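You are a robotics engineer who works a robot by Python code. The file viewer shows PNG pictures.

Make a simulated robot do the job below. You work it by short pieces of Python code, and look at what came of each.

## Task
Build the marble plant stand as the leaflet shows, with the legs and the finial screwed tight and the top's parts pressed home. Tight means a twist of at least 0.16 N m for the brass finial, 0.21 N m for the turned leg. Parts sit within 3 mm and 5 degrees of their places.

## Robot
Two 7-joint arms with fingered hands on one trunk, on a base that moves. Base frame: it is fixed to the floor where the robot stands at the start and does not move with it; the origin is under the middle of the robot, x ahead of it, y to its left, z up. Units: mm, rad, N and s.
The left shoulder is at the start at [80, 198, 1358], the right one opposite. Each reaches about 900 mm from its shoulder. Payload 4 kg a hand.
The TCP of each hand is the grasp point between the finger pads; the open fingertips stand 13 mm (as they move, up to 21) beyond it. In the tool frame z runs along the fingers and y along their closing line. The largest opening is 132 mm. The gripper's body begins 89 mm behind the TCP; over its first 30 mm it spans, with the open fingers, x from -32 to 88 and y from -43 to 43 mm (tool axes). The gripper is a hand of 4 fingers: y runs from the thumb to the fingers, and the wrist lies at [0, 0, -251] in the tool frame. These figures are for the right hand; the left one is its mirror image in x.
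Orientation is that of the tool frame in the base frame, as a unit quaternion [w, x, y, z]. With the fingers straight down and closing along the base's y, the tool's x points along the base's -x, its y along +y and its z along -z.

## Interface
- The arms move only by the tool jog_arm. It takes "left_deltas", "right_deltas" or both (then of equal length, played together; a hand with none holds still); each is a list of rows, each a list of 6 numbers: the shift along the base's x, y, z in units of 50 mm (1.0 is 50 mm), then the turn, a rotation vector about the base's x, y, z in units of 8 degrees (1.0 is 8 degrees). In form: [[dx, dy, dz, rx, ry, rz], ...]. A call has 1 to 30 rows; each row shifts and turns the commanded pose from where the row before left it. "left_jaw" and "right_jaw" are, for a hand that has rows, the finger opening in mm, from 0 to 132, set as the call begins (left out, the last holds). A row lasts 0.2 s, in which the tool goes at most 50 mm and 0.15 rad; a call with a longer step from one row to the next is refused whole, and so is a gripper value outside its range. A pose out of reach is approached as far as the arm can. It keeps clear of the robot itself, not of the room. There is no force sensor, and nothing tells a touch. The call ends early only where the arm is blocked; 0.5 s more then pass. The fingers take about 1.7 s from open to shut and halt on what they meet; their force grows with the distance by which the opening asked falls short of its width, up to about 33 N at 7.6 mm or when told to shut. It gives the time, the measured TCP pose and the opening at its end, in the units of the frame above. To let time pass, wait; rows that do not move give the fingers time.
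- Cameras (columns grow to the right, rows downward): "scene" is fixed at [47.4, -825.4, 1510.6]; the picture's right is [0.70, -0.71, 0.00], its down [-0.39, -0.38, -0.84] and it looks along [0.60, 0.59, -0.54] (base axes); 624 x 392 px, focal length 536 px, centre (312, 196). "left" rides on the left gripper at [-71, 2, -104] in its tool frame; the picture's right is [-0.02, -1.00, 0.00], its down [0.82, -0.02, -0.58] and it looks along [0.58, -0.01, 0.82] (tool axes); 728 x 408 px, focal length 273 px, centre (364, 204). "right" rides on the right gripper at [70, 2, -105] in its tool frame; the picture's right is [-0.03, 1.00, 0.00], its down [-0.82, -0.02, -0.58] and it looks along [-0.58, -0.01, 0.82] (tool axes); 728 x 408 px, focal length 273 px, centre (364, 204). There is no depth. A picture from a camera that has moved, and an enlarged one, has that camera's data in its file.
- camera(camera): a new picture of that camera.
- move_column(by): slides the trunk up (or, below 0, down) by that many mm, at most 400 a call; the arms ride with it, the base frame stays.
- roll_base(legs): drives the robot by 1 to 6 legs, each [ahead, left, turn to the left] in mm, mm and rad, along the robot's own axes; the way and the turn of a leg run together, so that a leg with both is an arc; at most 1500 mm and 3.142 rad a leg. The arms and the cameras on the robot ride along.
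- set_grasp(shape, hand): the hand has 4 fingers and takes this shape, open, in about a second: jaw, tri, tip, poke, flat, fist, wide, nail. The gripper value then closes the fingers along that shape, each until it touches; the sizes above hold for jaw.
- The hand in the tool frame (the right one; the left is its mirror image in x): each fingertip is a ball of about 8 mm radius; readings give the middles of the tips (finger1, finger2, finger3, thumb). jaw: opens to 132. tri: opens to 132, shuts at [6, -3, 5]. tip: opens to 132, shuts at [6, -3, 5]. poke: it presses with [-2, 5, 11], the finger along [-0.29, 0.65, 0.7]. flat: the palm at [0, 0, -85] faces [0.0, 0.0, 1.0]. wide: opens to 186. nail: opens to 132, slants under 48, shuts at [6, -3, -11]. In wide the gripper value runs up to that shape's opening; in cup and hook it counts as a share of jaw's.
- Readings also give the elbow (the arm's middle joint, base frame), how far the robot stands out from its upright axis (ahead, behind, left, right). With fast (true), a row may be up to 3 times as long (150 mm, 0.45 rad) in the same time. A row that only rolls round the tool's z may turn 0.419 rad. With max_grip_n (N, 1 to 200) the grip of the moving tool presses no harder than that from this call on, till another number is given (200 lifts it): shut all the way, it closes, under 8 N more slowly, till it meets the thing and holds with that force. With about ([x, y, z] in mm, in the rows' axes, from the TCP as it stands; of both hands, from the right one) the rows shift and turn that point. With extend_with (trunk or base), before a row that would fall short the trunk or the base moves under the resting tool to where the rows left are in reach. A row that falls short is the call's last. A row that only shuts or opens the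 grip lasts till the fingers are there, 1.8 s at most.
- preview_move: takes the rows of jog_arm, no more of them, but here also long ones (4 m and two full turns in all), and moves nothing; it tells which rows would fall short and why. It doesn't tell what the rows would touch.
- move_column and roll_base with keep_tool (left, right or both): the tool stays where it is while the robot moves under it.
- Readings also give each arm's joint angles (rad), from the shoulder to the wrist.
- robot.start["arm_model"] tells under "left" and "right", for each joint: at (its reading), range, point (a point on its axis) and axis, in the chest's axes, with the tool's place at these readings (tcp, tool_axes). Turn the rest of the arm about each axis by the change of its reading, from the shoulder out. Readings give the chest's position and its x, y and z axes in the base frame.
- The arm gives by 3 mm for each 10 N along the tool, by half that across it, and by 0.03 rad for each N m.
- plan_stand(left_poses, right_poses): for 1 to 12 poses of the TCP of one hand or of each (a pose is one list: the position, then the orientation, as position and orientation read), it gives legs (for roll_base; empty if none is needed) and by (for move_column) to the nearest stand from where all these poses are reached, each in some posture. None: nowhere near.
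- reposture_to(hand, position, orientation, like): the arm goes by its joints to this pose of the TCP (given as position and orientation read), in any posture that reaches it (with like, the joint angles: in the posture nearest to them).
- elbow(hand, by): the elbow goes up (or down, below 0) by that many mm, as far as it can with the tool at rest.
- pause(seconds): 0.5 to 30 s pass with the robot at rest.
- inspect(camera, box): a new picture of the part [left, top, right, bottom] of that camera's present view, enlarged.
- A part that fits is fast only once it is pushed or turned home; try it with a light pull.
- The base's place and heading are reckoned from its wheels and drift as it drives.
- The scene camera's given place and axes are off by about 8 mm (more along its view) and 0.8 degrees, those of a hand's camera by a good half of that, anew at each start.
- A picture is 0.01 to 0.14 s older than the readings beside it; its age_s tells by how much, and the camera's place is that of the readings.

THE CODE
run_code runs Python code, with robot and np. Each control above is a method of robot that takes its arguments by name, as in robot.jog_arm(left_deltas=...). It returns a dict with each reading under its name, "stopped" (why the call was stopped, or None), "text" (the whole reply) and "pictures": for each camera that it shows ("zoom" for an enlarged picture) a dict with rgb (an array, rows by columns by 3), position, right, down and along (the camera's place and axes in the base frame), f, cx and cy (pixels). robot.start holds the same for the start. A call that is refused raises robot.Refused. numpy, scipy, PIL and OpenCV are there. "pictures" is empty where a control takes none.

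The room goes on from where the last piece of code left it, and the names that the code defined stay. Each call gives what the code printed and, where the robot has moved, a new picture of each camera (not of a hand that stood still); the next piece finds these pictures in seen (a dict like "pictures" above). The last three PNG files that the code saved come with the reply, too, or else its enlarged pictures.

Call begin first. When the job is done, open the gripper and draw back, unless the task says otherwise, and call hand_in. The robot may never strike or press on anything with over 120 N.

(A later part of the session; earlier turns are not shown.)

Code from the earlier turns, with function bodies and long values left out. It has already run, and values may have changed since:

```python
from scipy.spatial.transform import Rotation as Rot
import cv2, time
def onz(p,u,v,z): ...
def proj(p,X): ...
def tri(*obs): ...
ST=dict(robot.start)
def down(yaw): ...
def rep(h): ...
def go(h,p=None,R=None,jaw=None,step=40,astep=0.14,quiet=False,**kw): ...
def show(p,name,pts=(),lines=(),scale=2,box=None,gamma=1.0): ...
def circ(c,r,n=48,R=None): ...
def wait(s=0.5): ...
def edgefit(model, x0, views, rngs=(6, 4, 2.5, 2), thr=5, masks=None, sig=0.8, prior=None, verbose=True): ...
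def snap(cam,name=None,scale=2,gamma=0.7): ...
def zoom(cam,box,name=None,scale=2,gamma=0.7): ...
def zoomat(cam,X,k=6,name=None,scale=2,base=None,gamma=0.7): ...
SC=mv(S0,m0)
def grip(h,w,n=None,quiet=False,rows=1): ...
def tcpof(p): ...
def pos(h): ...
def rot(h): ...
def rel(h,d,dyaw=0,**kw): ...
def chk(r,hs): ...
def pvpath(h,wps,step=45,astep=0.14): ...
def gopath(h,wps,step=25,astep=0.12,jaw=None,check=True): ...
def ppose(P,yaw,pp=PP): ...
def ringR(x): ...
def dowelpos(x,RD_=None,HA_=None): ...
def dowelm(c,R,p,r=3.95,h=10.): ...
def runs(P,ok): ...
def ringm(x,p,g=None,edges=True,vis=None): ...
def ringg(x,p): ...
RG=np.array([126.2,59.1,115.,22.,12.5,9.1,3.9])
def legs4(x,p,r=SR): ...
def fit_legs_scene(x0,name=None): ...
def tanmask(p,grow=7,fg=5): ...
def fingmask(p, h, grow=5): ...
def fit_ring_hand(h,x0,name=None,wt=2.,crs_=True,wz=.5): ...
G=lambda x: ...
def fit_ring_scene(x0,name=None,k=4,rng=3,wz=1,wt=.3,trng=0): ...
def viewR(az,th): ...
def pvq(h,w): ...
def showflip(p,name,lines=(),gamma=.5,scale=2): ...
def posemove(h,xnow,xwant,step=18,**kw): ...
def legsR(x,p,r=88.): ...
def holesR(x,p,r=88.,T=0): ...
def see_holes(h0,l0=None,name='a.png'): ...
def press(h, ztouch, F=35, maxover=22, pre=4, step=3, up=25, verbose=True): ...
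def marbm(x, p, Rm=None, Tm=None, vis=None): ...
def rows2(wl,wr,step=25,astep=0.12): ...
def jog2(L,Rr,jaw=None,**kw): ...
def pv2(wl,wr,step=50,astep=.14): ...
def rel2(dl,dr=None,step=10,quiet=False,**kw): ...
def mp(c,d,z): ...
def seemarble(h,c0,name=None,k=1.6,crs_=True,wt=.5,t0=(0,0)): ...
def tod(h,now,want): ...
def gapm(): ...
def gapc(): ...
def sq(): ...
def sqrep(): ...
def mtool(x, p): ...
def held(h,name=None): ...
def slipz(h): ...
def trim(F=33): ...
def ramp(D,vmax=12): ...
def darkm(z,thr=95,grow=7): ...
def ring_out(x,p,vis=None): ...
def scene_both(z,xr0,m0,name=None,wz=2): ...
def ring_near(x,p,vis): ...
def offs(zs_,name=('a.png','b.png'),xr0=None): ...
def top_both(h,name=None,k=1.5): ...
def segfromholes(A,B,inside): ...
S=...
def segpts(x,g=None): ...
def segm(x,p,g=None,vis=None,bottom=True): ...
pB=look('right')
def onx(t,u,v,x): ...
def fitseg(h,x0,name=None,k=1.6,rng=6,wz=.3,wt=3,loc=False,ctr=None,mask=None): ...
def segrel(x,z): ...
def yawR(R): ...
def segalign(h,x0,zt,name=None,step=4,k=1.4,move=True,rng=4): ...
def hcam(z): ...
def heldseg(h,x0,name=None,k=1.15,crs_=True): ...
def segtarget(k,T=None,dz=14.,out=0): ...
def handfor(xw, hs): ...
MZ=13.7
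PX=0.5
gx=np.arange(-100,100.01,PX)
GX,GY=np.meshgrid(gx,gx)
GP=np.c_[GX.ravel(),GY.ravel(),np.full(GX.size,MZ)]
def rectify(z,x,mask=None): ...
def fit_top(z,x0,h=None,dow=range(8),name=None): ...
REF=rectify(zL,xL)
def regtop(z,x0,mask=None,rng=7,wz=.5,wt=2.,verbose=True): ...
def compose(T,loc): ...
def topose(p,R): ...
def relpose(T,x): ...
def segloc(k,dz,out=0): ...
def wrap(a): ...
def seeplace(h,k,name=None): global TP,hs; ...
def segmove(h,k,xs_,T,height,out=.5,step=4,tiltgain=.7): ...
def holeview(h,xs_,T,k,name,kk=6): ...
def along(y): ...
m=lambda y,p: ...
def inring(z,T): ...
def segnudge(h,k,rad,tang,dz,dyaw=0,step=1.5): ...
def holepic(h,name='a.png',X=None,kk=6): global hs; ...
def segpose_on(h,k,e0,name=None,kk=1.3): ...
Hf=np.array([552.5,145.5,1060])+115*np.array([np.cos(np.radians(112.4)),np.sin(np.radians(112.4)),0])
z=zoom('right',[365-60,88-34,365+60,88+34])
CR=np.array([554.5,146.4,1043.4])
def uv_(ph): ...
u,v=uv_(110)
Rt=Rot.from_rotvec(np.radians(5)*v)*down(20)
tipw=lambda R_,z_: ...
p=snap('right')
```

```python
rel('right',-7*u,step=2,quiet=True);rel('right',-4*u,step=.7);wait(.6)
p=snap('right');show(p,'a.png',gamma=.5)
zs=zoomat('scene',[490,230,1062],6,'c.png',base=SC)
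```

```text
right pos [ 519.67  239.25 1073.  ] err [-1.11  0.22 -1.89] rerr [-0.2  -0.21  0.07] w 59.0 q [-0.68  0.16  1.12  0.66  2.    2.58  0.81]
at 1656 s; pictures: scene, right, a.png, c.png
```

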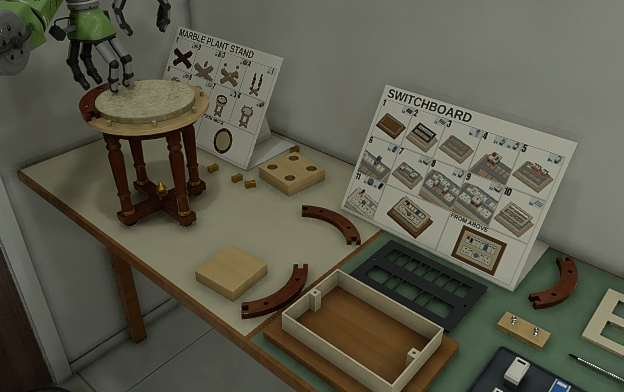

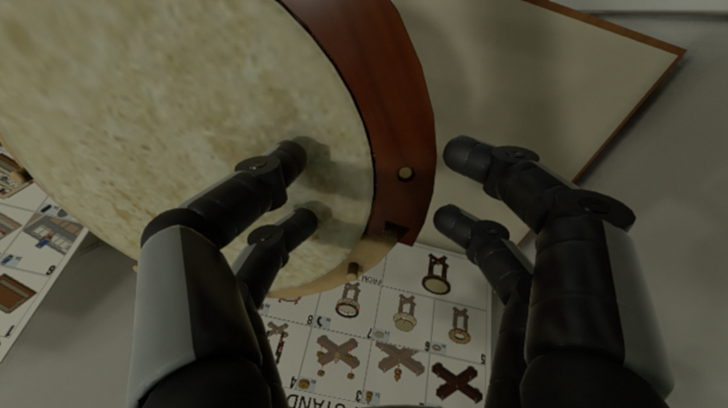

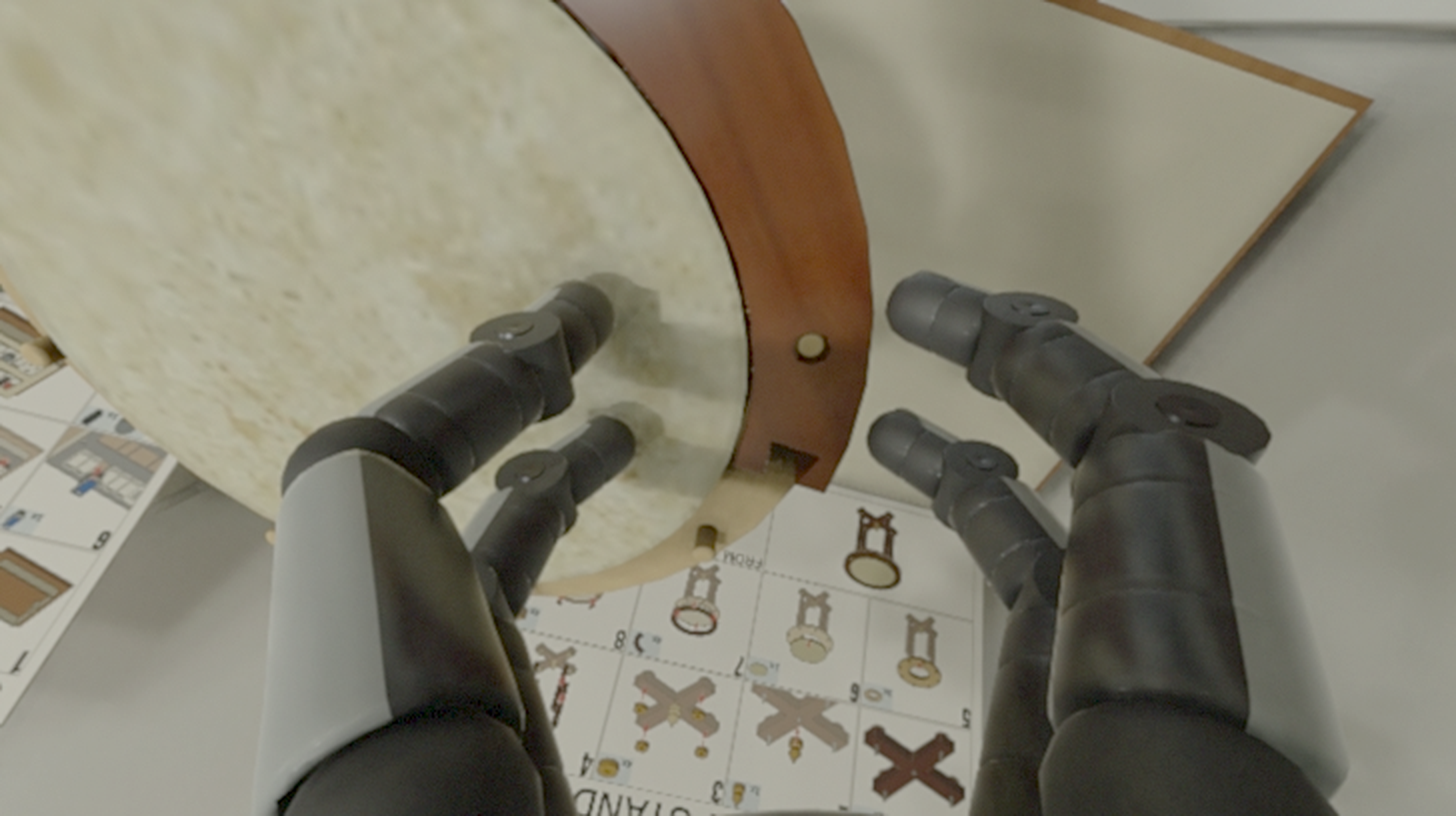

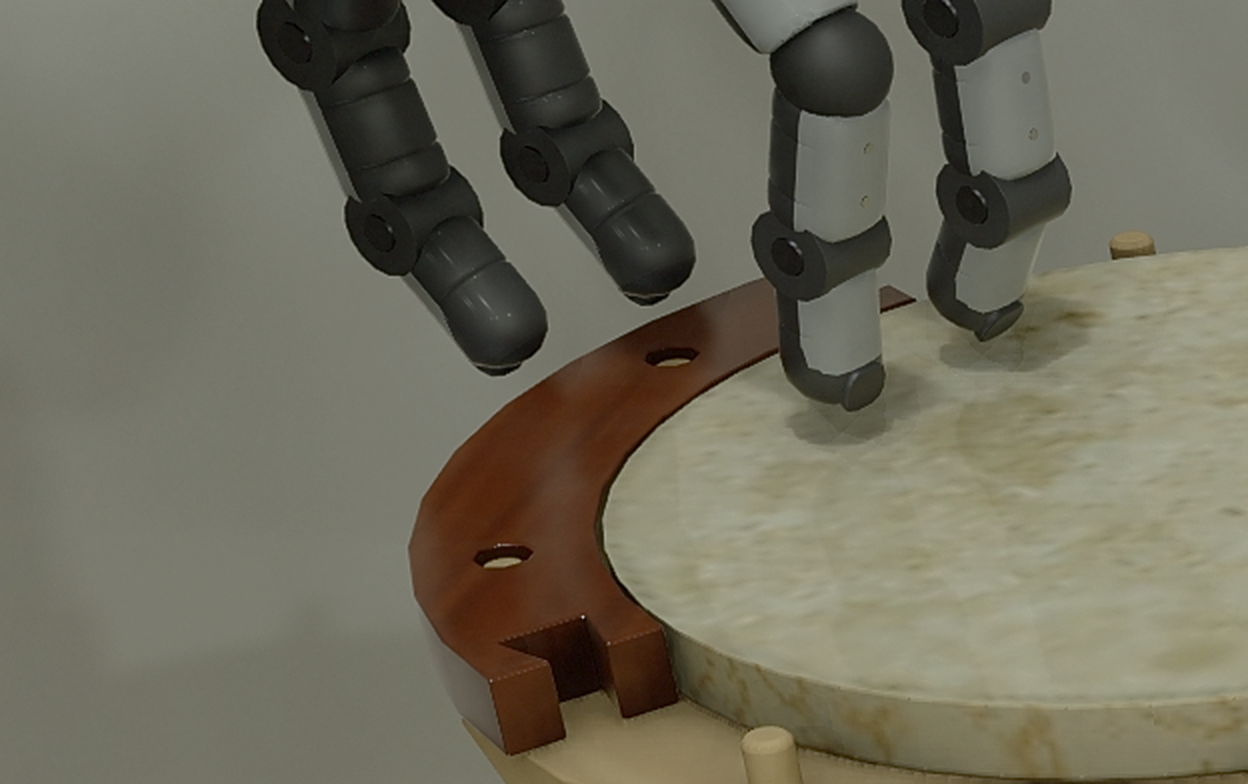

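```python
def press_at(h,ph,R_=111,F=38,s=1,C=None,zt=None,up=22):
    C=CR if C is None else C;u,v=uv_(ph);zt=C[2]+14+13 if zt is None else zt
    go(h,np.r_[(C+R_*u)[:2],zt+20],down(ph-90*s),step=20,quiet=True);wait(.5)
    e=np.r_[(C+R_*u)[:2]-pos(h)[:2],0];rel(h,e,quiet=True)
    press(h,zt,F=F,up=up)
rel('right',[0,0,22],step=6,quiet=True);go('right',None,down(22),quiet=True);grip('right',0,n=200);wait(1)
press_at('right',112.4);p=snap('right');show(p,'a.png',gamma=.5)
press_at('right',156.4)
y=segpose_on('right',1,np.array([0,-1,-1,0,0,0.]),'b.png')
zs=zoomat('scene',[490,210,1055],6,'c.png',base=SC)
```

```text
right w 0.2 [[18.0, 10.6, 4.7], [-17.2, 8.2, 5.7], [-18.0, -5.4, 5.7], [17.9, -4.7, 5.9]]
right press [(np.float64(3.0), np.float64(1069.9), 11), (np.float64(6.0), np.float64(1069.9), 21), (np.float64(9.0), np.float64(1069.7), 30), (np.float64(11.8), np.float64(1069.6), 39)] [ 510.52  248.6  1069.6 ] [[18.0, 7.0, 4.0], [-18.0, 5.0, 6.0], [-18.0, -4.0, 5.0], [18.0, -1.0, 4.0]]
right press [(np.float64(3.0), np.float64(1070.8), 11), (np.float64(6.0), np.float64(1070.6), 20), (np.float64(9.0), np.float64(1070.0), 28), (np.float64(12.0), np.float64(1069.9), 38)] [ 452.56  191.85 1069.9 ] [[18.0, 7.0, 4.0], [-18.0, 5.0, 6.0], [-18.0, -4.0, 5.0], [18.0, -1.0, 4.0]]
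regtop [ 554.27  143.95 1043.87   -0.43    0.35   -0.18] n 135 med mm 0.08
fit [-1.47 -2.77  1.09 -1.24  0.08  2.81] n 49 med 0.24
at 1684 s; pictures: scene, right, a.png, b.png, c.png
```

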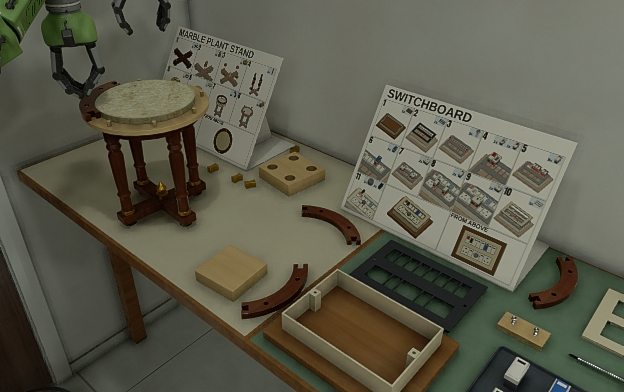

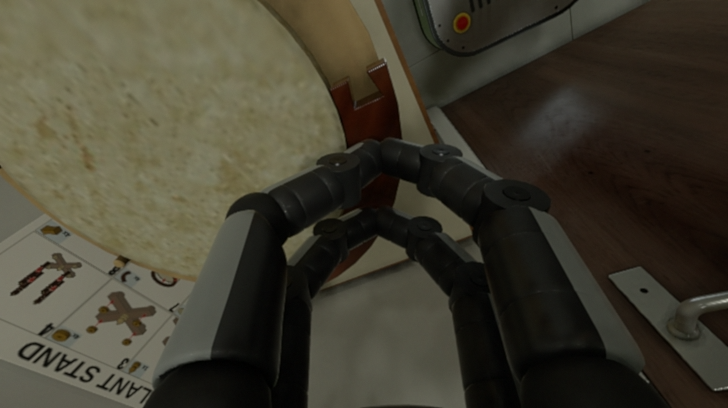

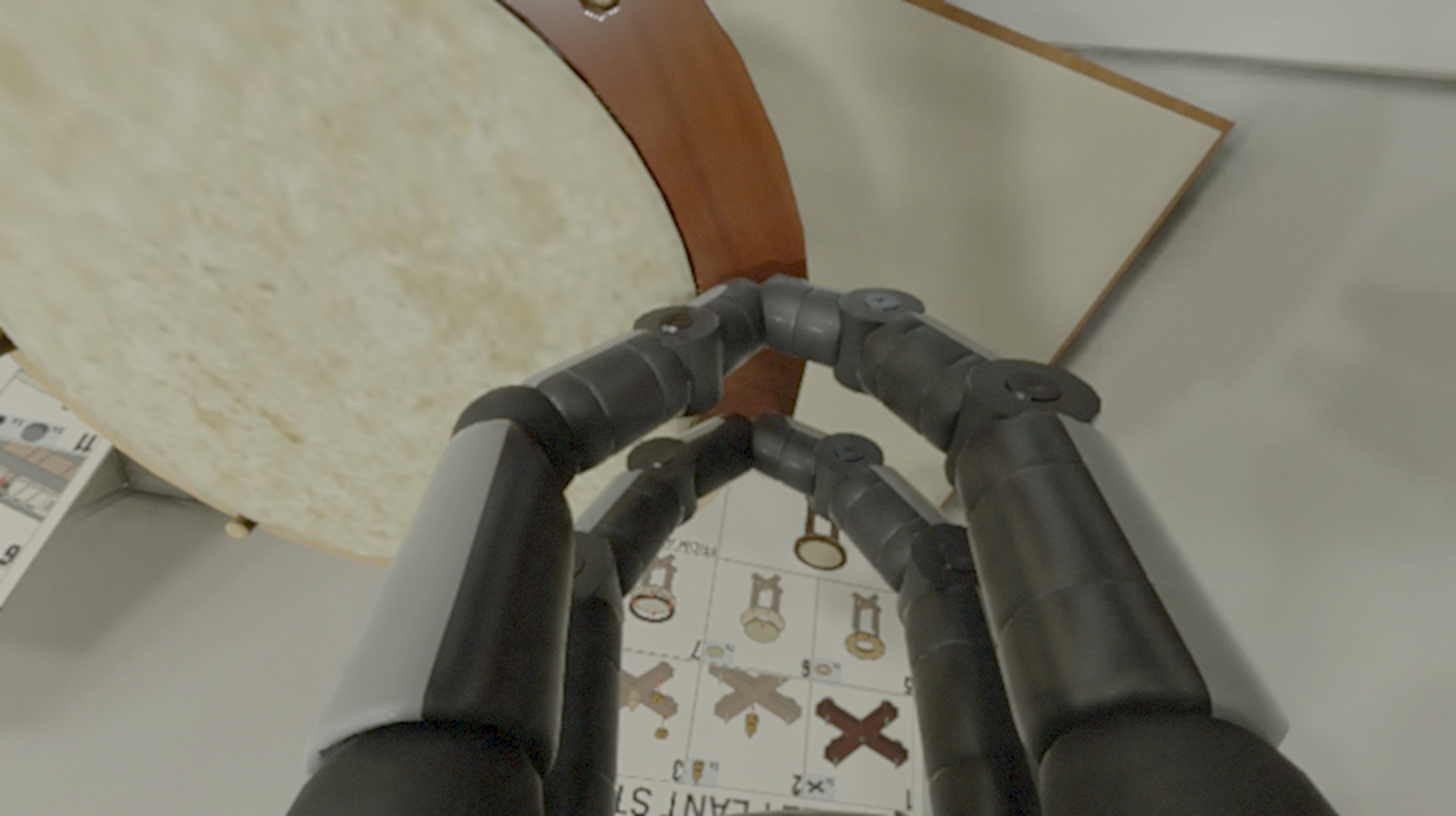

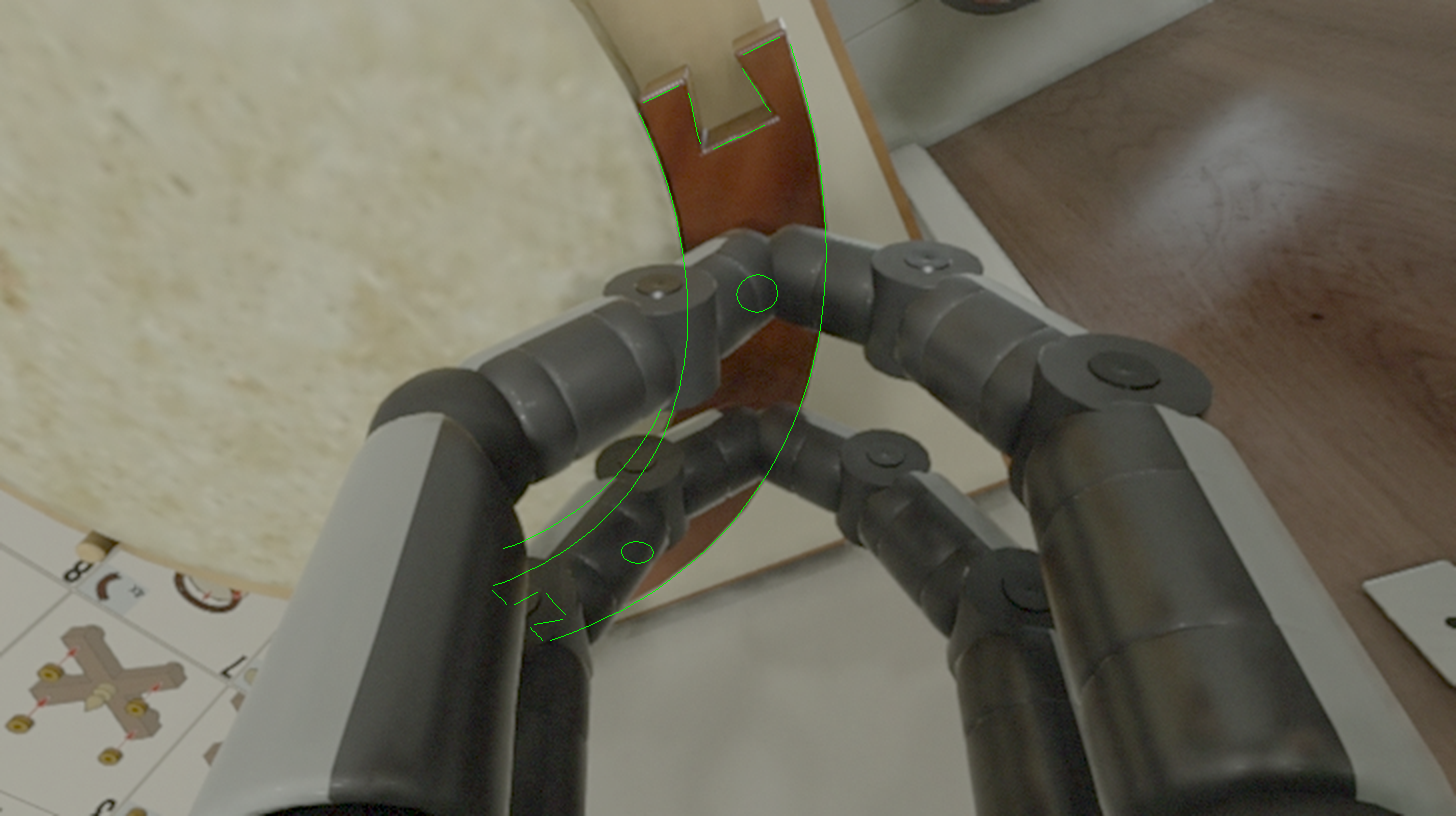

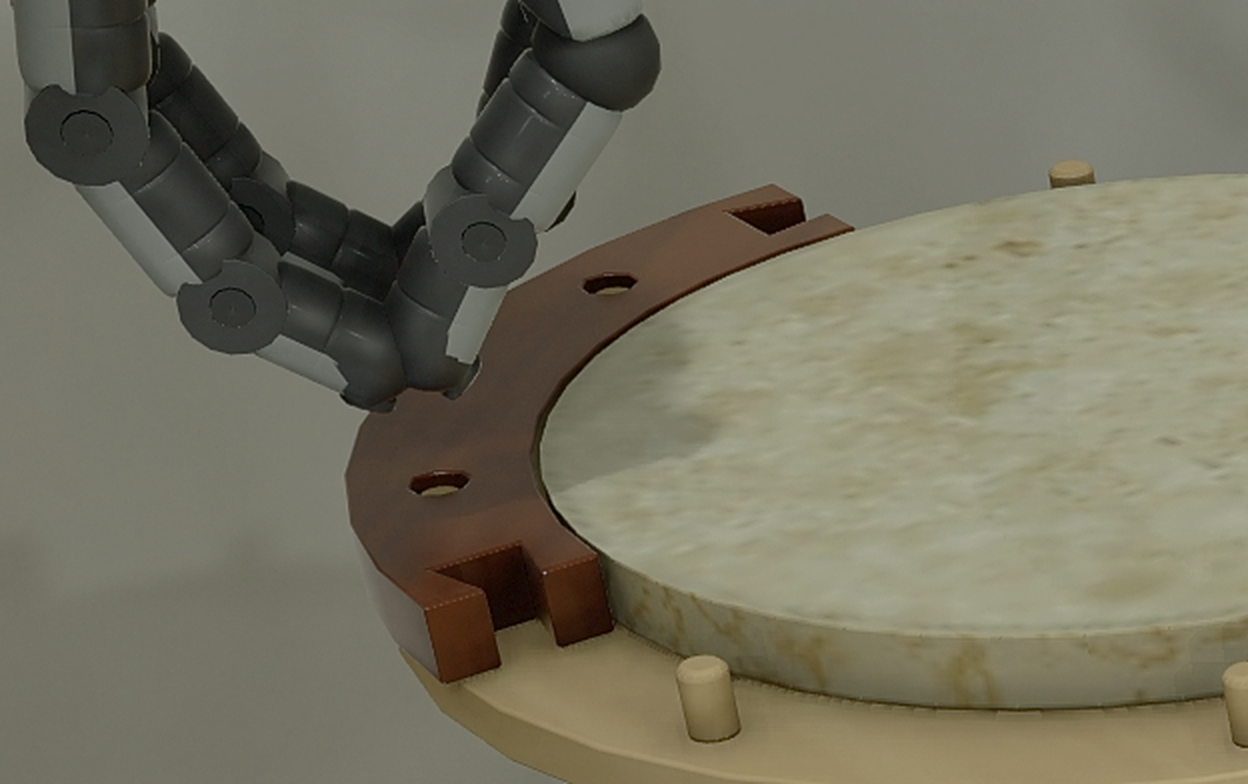

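```python
VIEWS=[]
rel('right',[0,0,4],quiet=True,jaw=132)
for ph in (170,225,270,315):
    u,v=uv_(ph);P=np.r_[(CR+108*u)[:2],1096 if ph!=225 else 1090]
    if not pvpath('right',[(P,down(ph-180))]): continue
    go('right',P,down(ph-180),step=25,quiet=True);wait(.8)
    z=zoomat('right',CR+[0,0,8]+8*u,1.45);VIEWS.append((z,fingmask(z,'right',4),ph))
show(VIEWS[0][0],'a.png',gamma=.6);show(VIEWS[-2][0],'b.png',gamma=.6)
```

```text
every row is in reach
every row is in reach
every row is in reach
every row is in reach
at 1696 s; pictures: scene, right, a.png, b.png
```

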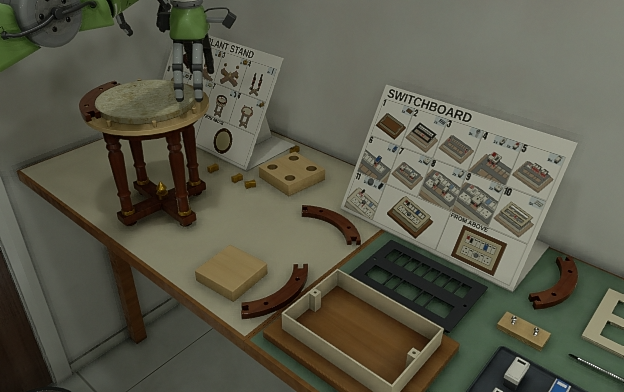

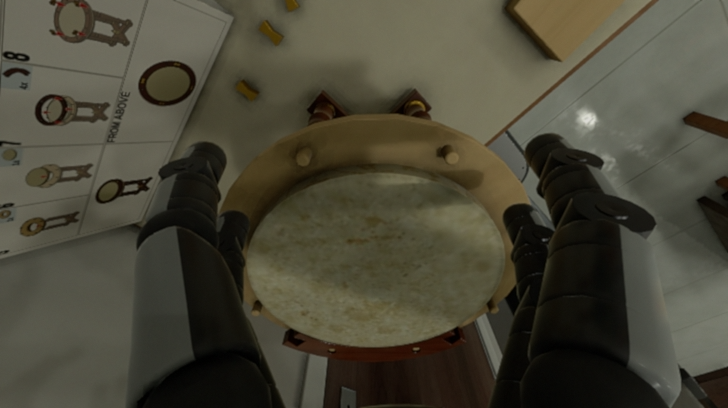

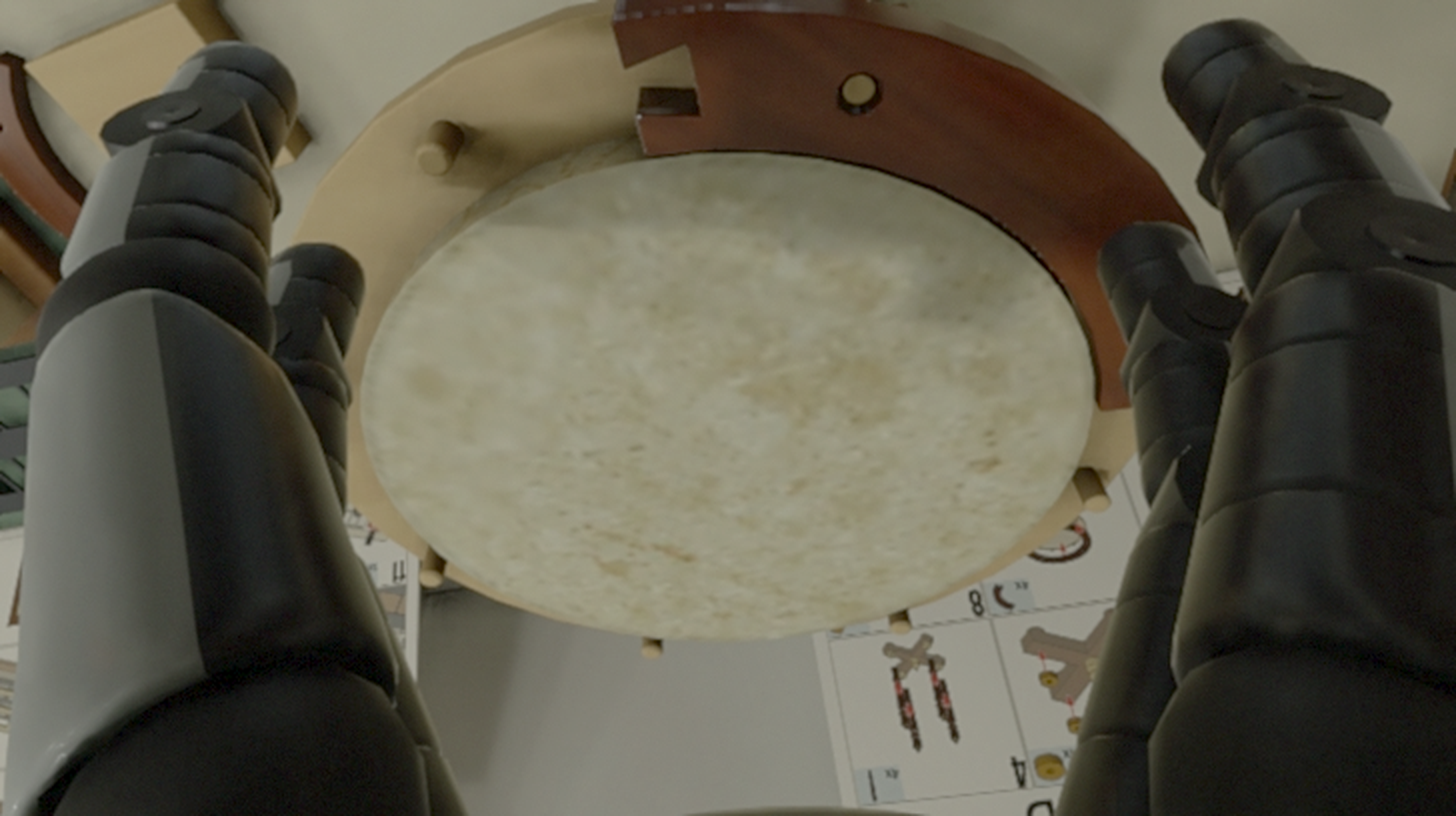

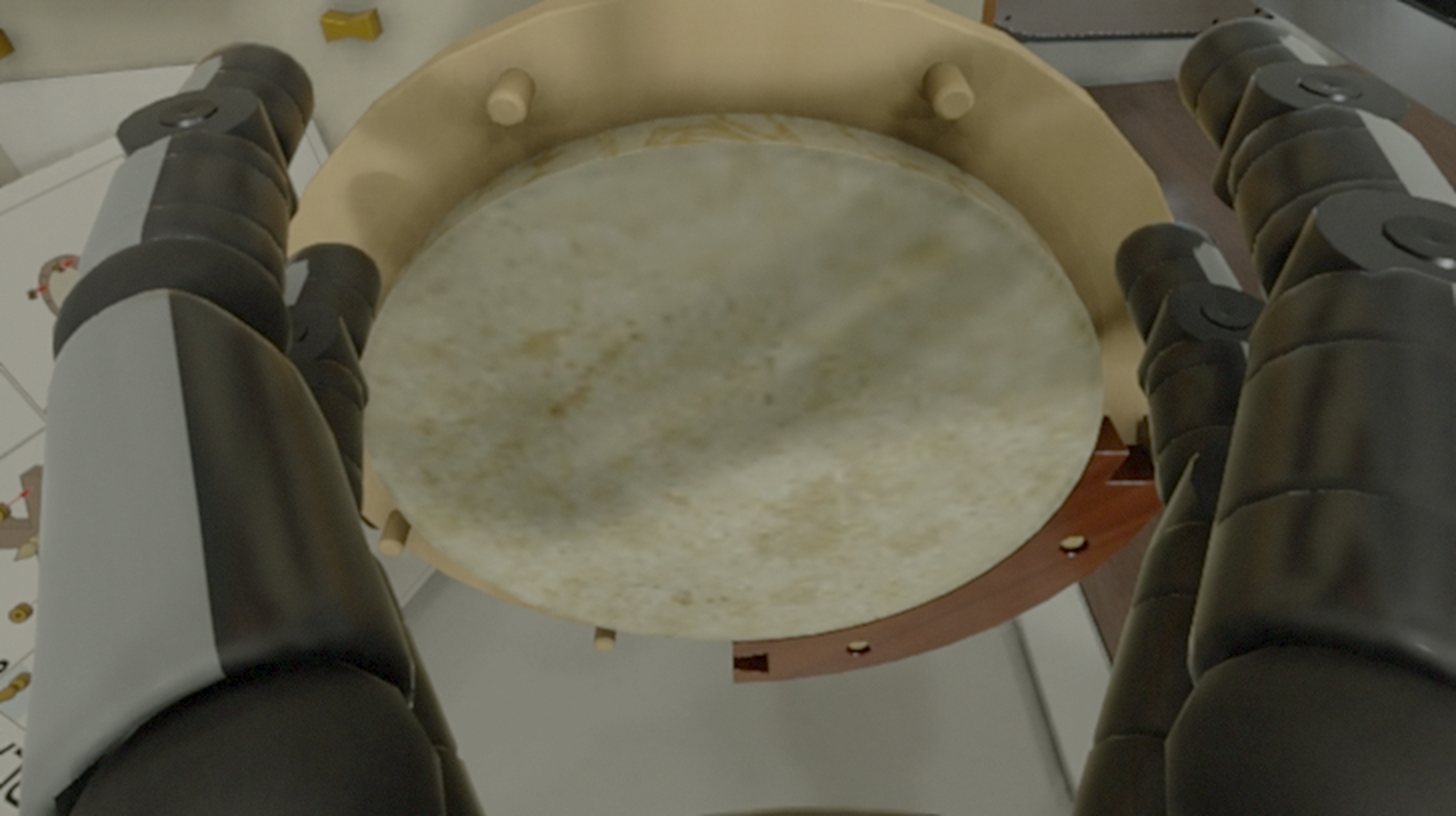

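```python
def matches(z,x,mask,rng=2,st=9,thr=.6):
    f,ok,_=rectify(z,x,mask);n=int(11/PX);r=int(rng/PX);A=[];B=[]
    for i in range(n+r,len(gx)-n-r,int(st/PX)):
        for j in range(n+r,len(gx)-n-r,int(st/PX)):
            if REF[1][i-n:i+n+1,j-n:j+n+1].mean()<.93 or ok[i-n:i+n+1,j-n:j+n+1].mean()<.93: continue
            c=cv2.matchTemplate(f[i-n-r:i+n+r+1,j-n-r:j+n+r+1].astype(np.float32),REF[0][i-n:i+n+1,j-n:j+n+1].astype(np.float32),cv2.TM_CCOEFF_NORMED)
            a,b=np.unravel_index(c.argmax(),c.shape)
            if c[a,b]<thr or min(a,b)==0 or max(a,b)==2*r: continue
            da=.5*(c[a-1,b]-c[a+1,b])/(c[a-1,b]-2*c[a,b]+c[a+1,b]);db=.5*(c[a,b-1]-c[a,b+1])/(c[a,b-1]-2*c[a,b]+c[a,b+1])
            A.append([gx[j],gx[i],MZ]);B.append([gx[j]+(b+db-r)*PX,gx[i]+(a+da-r)*PX,MZ])
    A=np.array(A);return A,proj(z,x[:3]+np.array(B)@ringR(x).T)
X0=[];MT_=[]
for z,mk,ph in VIEWS:
    x=regtop(z,np.array([554,145,1043.5,-.6,0,0]),mk);X0.append(x);MT_.append(matches(z,x,mk))
def Hw(h,A,mz):
    a=A[:,:2]/100;w=1+(a@h[6:8])*.01;o=np.c_[a[:,0]+.01*(h[0]*a[:,0]+h[1]*a[:,1]+h[2]),a[:,1]+.01*(h[3]*a[:,0]+h[4]*a[:,1]+h[5])]/w[:,None]*100
    return np.c_[o,np.full(len(A),mz)]
nv=len(VIEWS);vid={id(v[0]):i for i,v in enumerate(VIEWS)}
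def topmodel(x,p,x0,mr=99.1,mz=14.,mo=(0,0),dow=(0,1,4,5,6,7)):
    R=ringR(x);D=dowelpos(x,RG[2],RG[3]);D0=dowelpos(x0,RG[2],RG[3]);out=[]
    for i in dow:
        dm=dowelm(D[i],R,p,h=12.5,r=3.9);near=((p['position']-D0[i])[:2]@(D0[i]-x0[:3])[:2])>-30*115
        out+=dm if near else [dm[3]]
    return out+[circ(np.array(x[:3])+R@[mo[0],mo[1],mz],mr,160,R)]
def jm(y,p):
    i=vid[id(p)];g=y[6*nv:];return topmodel(y[6*i:6*i+6],p,X0[i],g[8],g[9],g[10:12])
def jprior(y):
    g=y[6*nv:];r=[]
    for i,(z,mk,ph) in enumerate(VIEWS):
        x=y[6*i:6*i+6];A,uv=MT_[i];r.append((proj(z,x[:3]+Hw(g[:8],A,g[9])@ringR(x).T)-uv).ravel());r.append(x[4:6]*.5)
    return np.concatenate(r)
y0=np.r_[np.concatenate(X0),np.zeros(8),99.1,14,0,0]
y=edgefit(jm,y0,[v[0] for v in VIEWS],rngs=(4,3,2),thr=1.5,masks=[v[1] for v in VIEWS],prior=jprior,verbose=False)
print(y[:6*nv].reshape(nv,6).round(2));print(y[6*nv:].round(3));print(np.median(np.abs(jprior(y))))
YJ=y
for i,nm in((0,'a.png'),(3,'b.png')):
    x=y[6*i:6*i+6];z=VIEWS[i][0];show(z,nm,lines=jm(y,z)+segm(compose(x,segloc(1,14)),z),gamma=.6)
```

```text
regtop [ 553.2   145.03 1044.79   -0.42    0.42   -0.14] n 226 med mm 0.06
regtop [ 554.56  144.44 1043.37   -0.74    0.09   -0.4 ] n 225 med mm 0.08
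regtop [ 553.52  143.34 1044.69   -0.88   -0.13   -0.49] n 224 med mm 0.10
regtop [ 555.7   143.69 1045.31   -0.58   -0.31   -0.1 ] n 223 med mm 0.07
[[ 554.71  145.28 1043.72   -0.92    0.04   -0.08]
 [ 555.12  144.88 1043.01   -0.84   -0.     -0.06]
 [ 554.01  144.75 1043.57   -0.86    0.03   -0.09]
 [ 555.06  145.23 1043.72   -0.87    0.09    0.12]]
[ 0.73  0.07 -0.5   0.85  0.34 -0.43  0.33 -0.13 99.11 14.02  0.01 -0.12]
0.07430508174729766
at 1696 s; pictures: a.png, b.png
```

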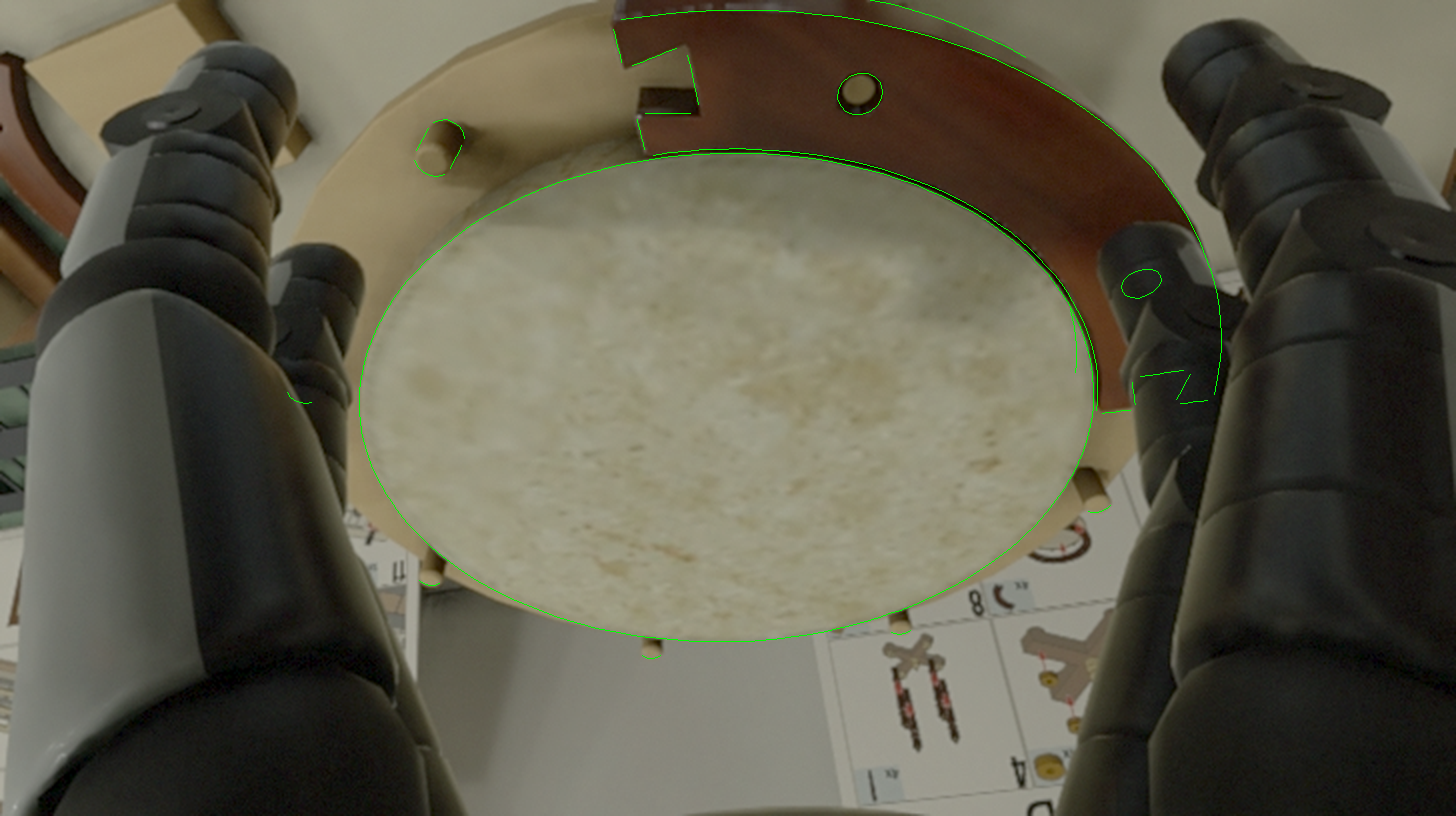

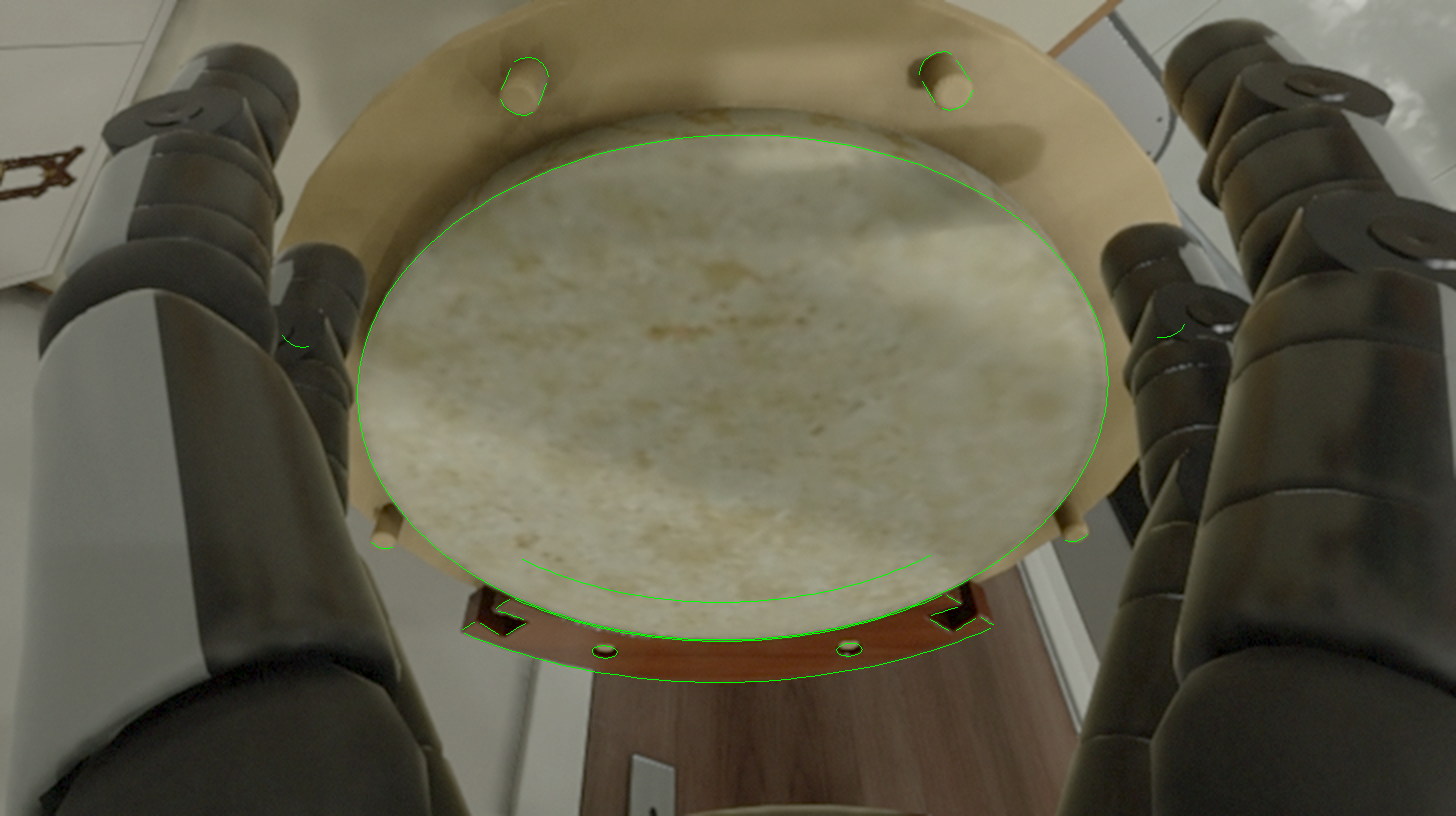

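```python
MZ=14.0;GP[:,2]=MZ
acc=0;wsum=0
for i,(z,mk,ph) in enumerate(VIEWS):
    f,ok,_=rectify(z,YJ[6*i:6*i+6],mk);d=np.linalg.norm(YJ[6*i:6*i+3]+GP@ringR(YJ[6*i:6*i+6]).T-z['position'],axis=1).reshape(GX.shape)
    w=ok*(200/d)**4;acc=acc+f*w;wsum=wsum+w
REF=(acc/(wsum+1e-9),(wsum>0).astype(float),None)
for i,(z,mk,ph) in enumerate(VIEWS): regtop(z,np.array([554,145,1043.5,-.6,0,0]),mk)
TOP=np.array([554.7,145.0,1043.5,-.87,0,0]);CR=TOP[:3].copy();TP=TOP.copy()
gopath('right',[(np.array([600,-90,1096.]),down(70)),(np.array([549,-255,900.]),down(3.9))],step=28,jaw=38);wait(.8)
x=segalign('right',S[0],0,'a.png',move=False,rng=6)
```

```text
regtop [ 554.66  145.25 1043.78   -0.91    0.04   -0.07] n 269 med mm 0.04
regtop [ 555.08  144.82 1043.08   -0.88   -0.1    -0.06] n 266 med mm 0.04
regtop [ 554.02  144.71 1043.62   -0.85    0.02   -0.09] n 266 med mm 0.05
regtop [ 555.11  145.13 1043.81   -0.9     0.07    0.07] n 266 med mm 0.04
every row is in reach
right pos [ 545.46 -254.9   897.6 ] err [-3.54  0.1  -2.4 ] rerr [-0.11 -0.23 -0.12] w 37.7 q [0.45 0.08 0.76 0.77 2.5  1.96 0.41]
fit [ 550.48 -271.73  794.28  -86.1    -0.04    0.22] n 169 med 0.25
seg in tool [ -3.04 -16.86 104.5 ] dyaw 0.10 s -1.0
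at 1702 s; pictures: scene, right, a.png
```

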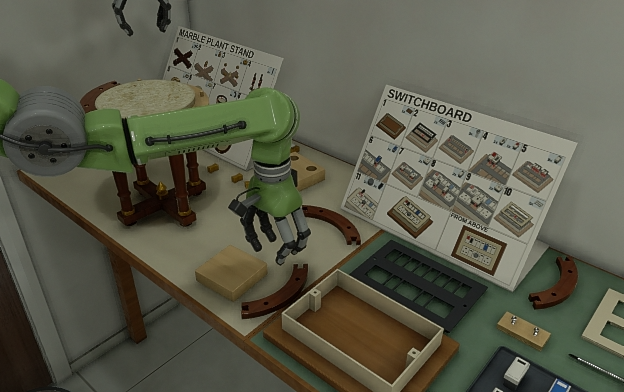

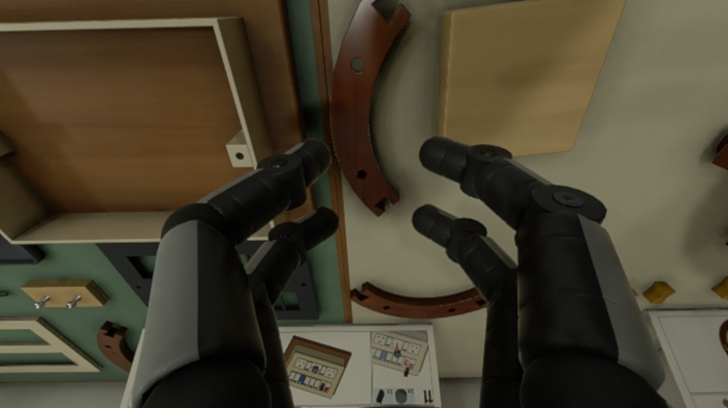

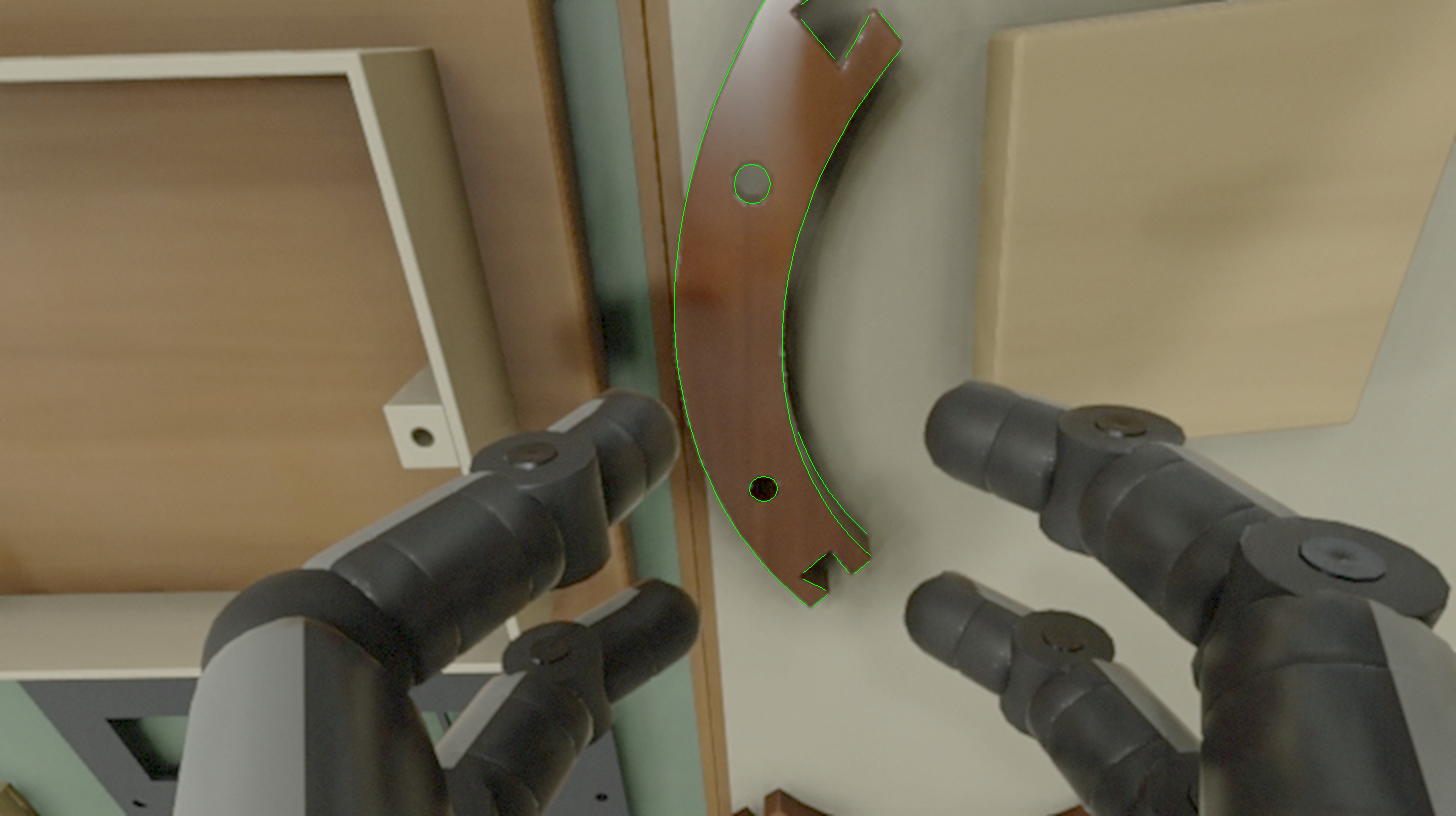

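```python
S[0]=np.r_[x[:4],0,0]
zs=zoomat('scene',[470,-318,790],8,'a.png',base=SC)
show(pB,'b.png',gamma=.6,box=(260,20,400,100),scale=8)
```

```text
at 1702 s; pictures: a.png, b.png
```

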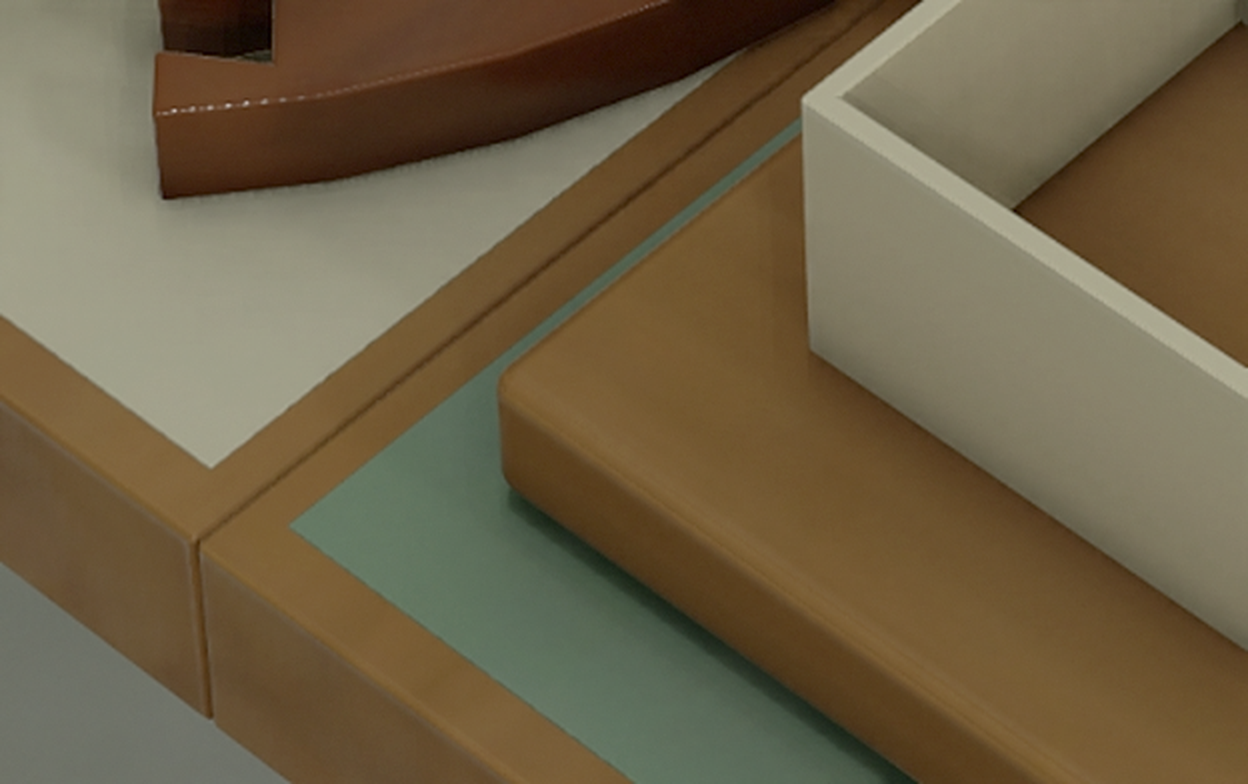

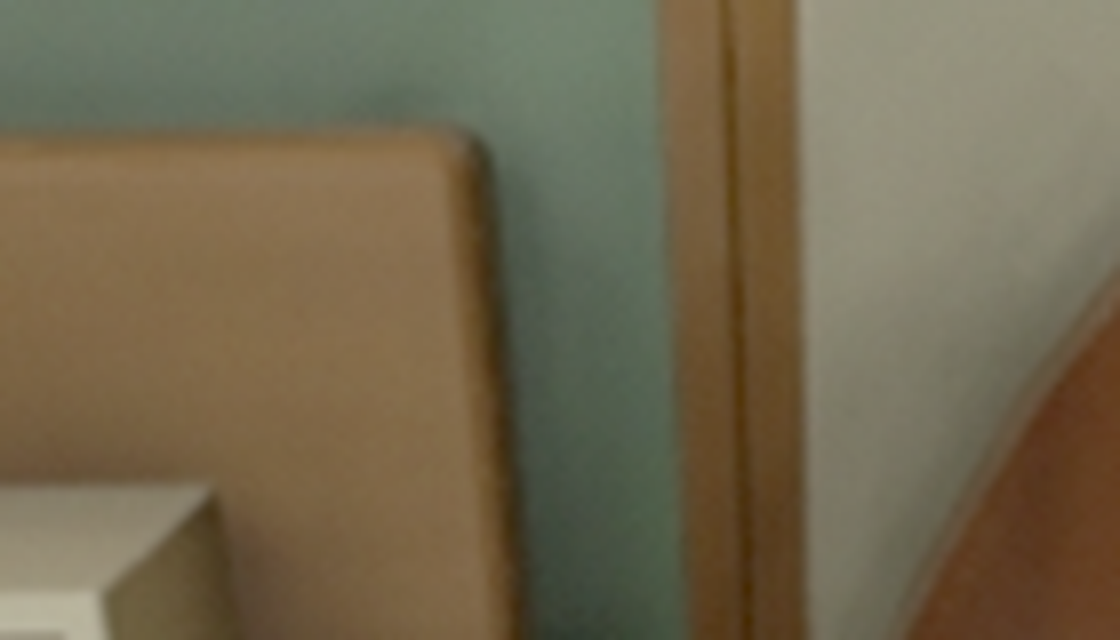

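```python
C1,er=tri((zs,505/2,380/2),(pB,260+468/8,20+142/8));print(C1,er)
print(onz(pB,337,258,C1[2]))
Rt=Rot.from_rotvec(np.radians(-7)*uv_(3.9)[0])*down(3.9)
u,v=uv_(S[0][3]);Pg=np.r_[(S[0][:3]-1.7*u)[:2],797.8]-np.r_[Rt.apply([0,0,5])[:2],0]
for nm,q,r in(('tip',[-18,-27,5],8),('nail',[-18,-30,12],2),('dip',[-18,-42,-11.4],9),('pip',[-18,-50.5,-44],10.5),('itip',[-18,27,5],8),('idip',[18,42,-11.4],9)): print(nm,(Pg+Rt.apply(q)).round(1),r)
```

```text
[ 455.74 -313.78  799.35] [0.88 0.88]
[ 652.72 -304.02  799.35]
tip [ 570.1 -295.5  796.1] 8
nail [ 570.4 -299.4  789.5] 2
dip [ 571.  -308.4  814.2] 9
pip [ 571.3 -312.9  847.6] 10.5
itip [ 566.5 -242.1  789.5] 8
idip [ 529.4 -227.7  804. ] 9
at 1702 s; pictures: none, as the robot has not moved
```

```python
Rt=Rot.from_rotvec(np.radians(-6)*uv_(3.9)[0])*down(3.9)
def tipgoal(x,du,zc): 
    u,v=uv_(x[3]);return np.r_[(x[:3]+du*u)[:2],x[2]+zc]-Rt.apply([0,-25.5,5])
go('right',tipgoal(S[0],20,60),Rt,jaw=35,step=12);wait(1)
x,z=fitseg('right',S[0],None,k=1.3,rng=4);tp,tR=tcpof(z)
rel('right',tipgoal(x,22.5,18)-tp,step=6);wait(.5)
x,z=fitseg('right',x,None,k=1.3,rng=3);tp,tR=tcpof(z);print(tipgoal(x,22.5,18)-tp,ST['right_fingertips'])
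rel('right',tipgoal(x,22.5,3)-tp,step=2.5);wait(.5)
x,z=fitseg('right',x,'a.png',k=1.2,rng=3);tp,tR=tcpof(z);print(tipgoal(x,22.5,3)-tp)
```

```text
right pos [ 548.92 -264.08  855.7 ] err [-1.16  1.78 -0.89] rerr [ 0.04 -0.28 -0.09] w 33.7 q [0.42 0.13 0.62 0.76 2.52 1.74 0.55]
fit [ 549.93 -270.67  794.8   -85.97   -1.45    0.07] n 139 med 0.28
right pos [ 549.54 -267.67  814.6 ] err [-1.35  1.07 -1.1 ] rerr [ 0.27 -0.27 -0.21] w 33.7 q [0.43 0.22 0.48 0.68 2.58 1.58 0.63]
fit [ 549.41 -270.79  794.84  -86.07   -0.99    0.24] n 137 med 0.28
[0.09 0.03 0.67] [[18.3, 24.8, 5.3], [-17.8, 24.7, 4.9], [-16.9, -25.2, 5.2], [19.0, -26.3, 6.1]]
right pos [ 548.84 -268.08  800.2 ] err [-2.14  0.63 -1.17] rerr [-0.07 -0.27  0.02] w 33.7 q [0.42 0.26 0.42 0.65 2.61 1.52 0.66]
fit [ 549.25 -271.66  795.48  -86.16   -0.93    0.24] n 142 med 0.25
[ 0.6   0.37 -0.21]
at 1709 s; pictures: scene, right, a.png
```

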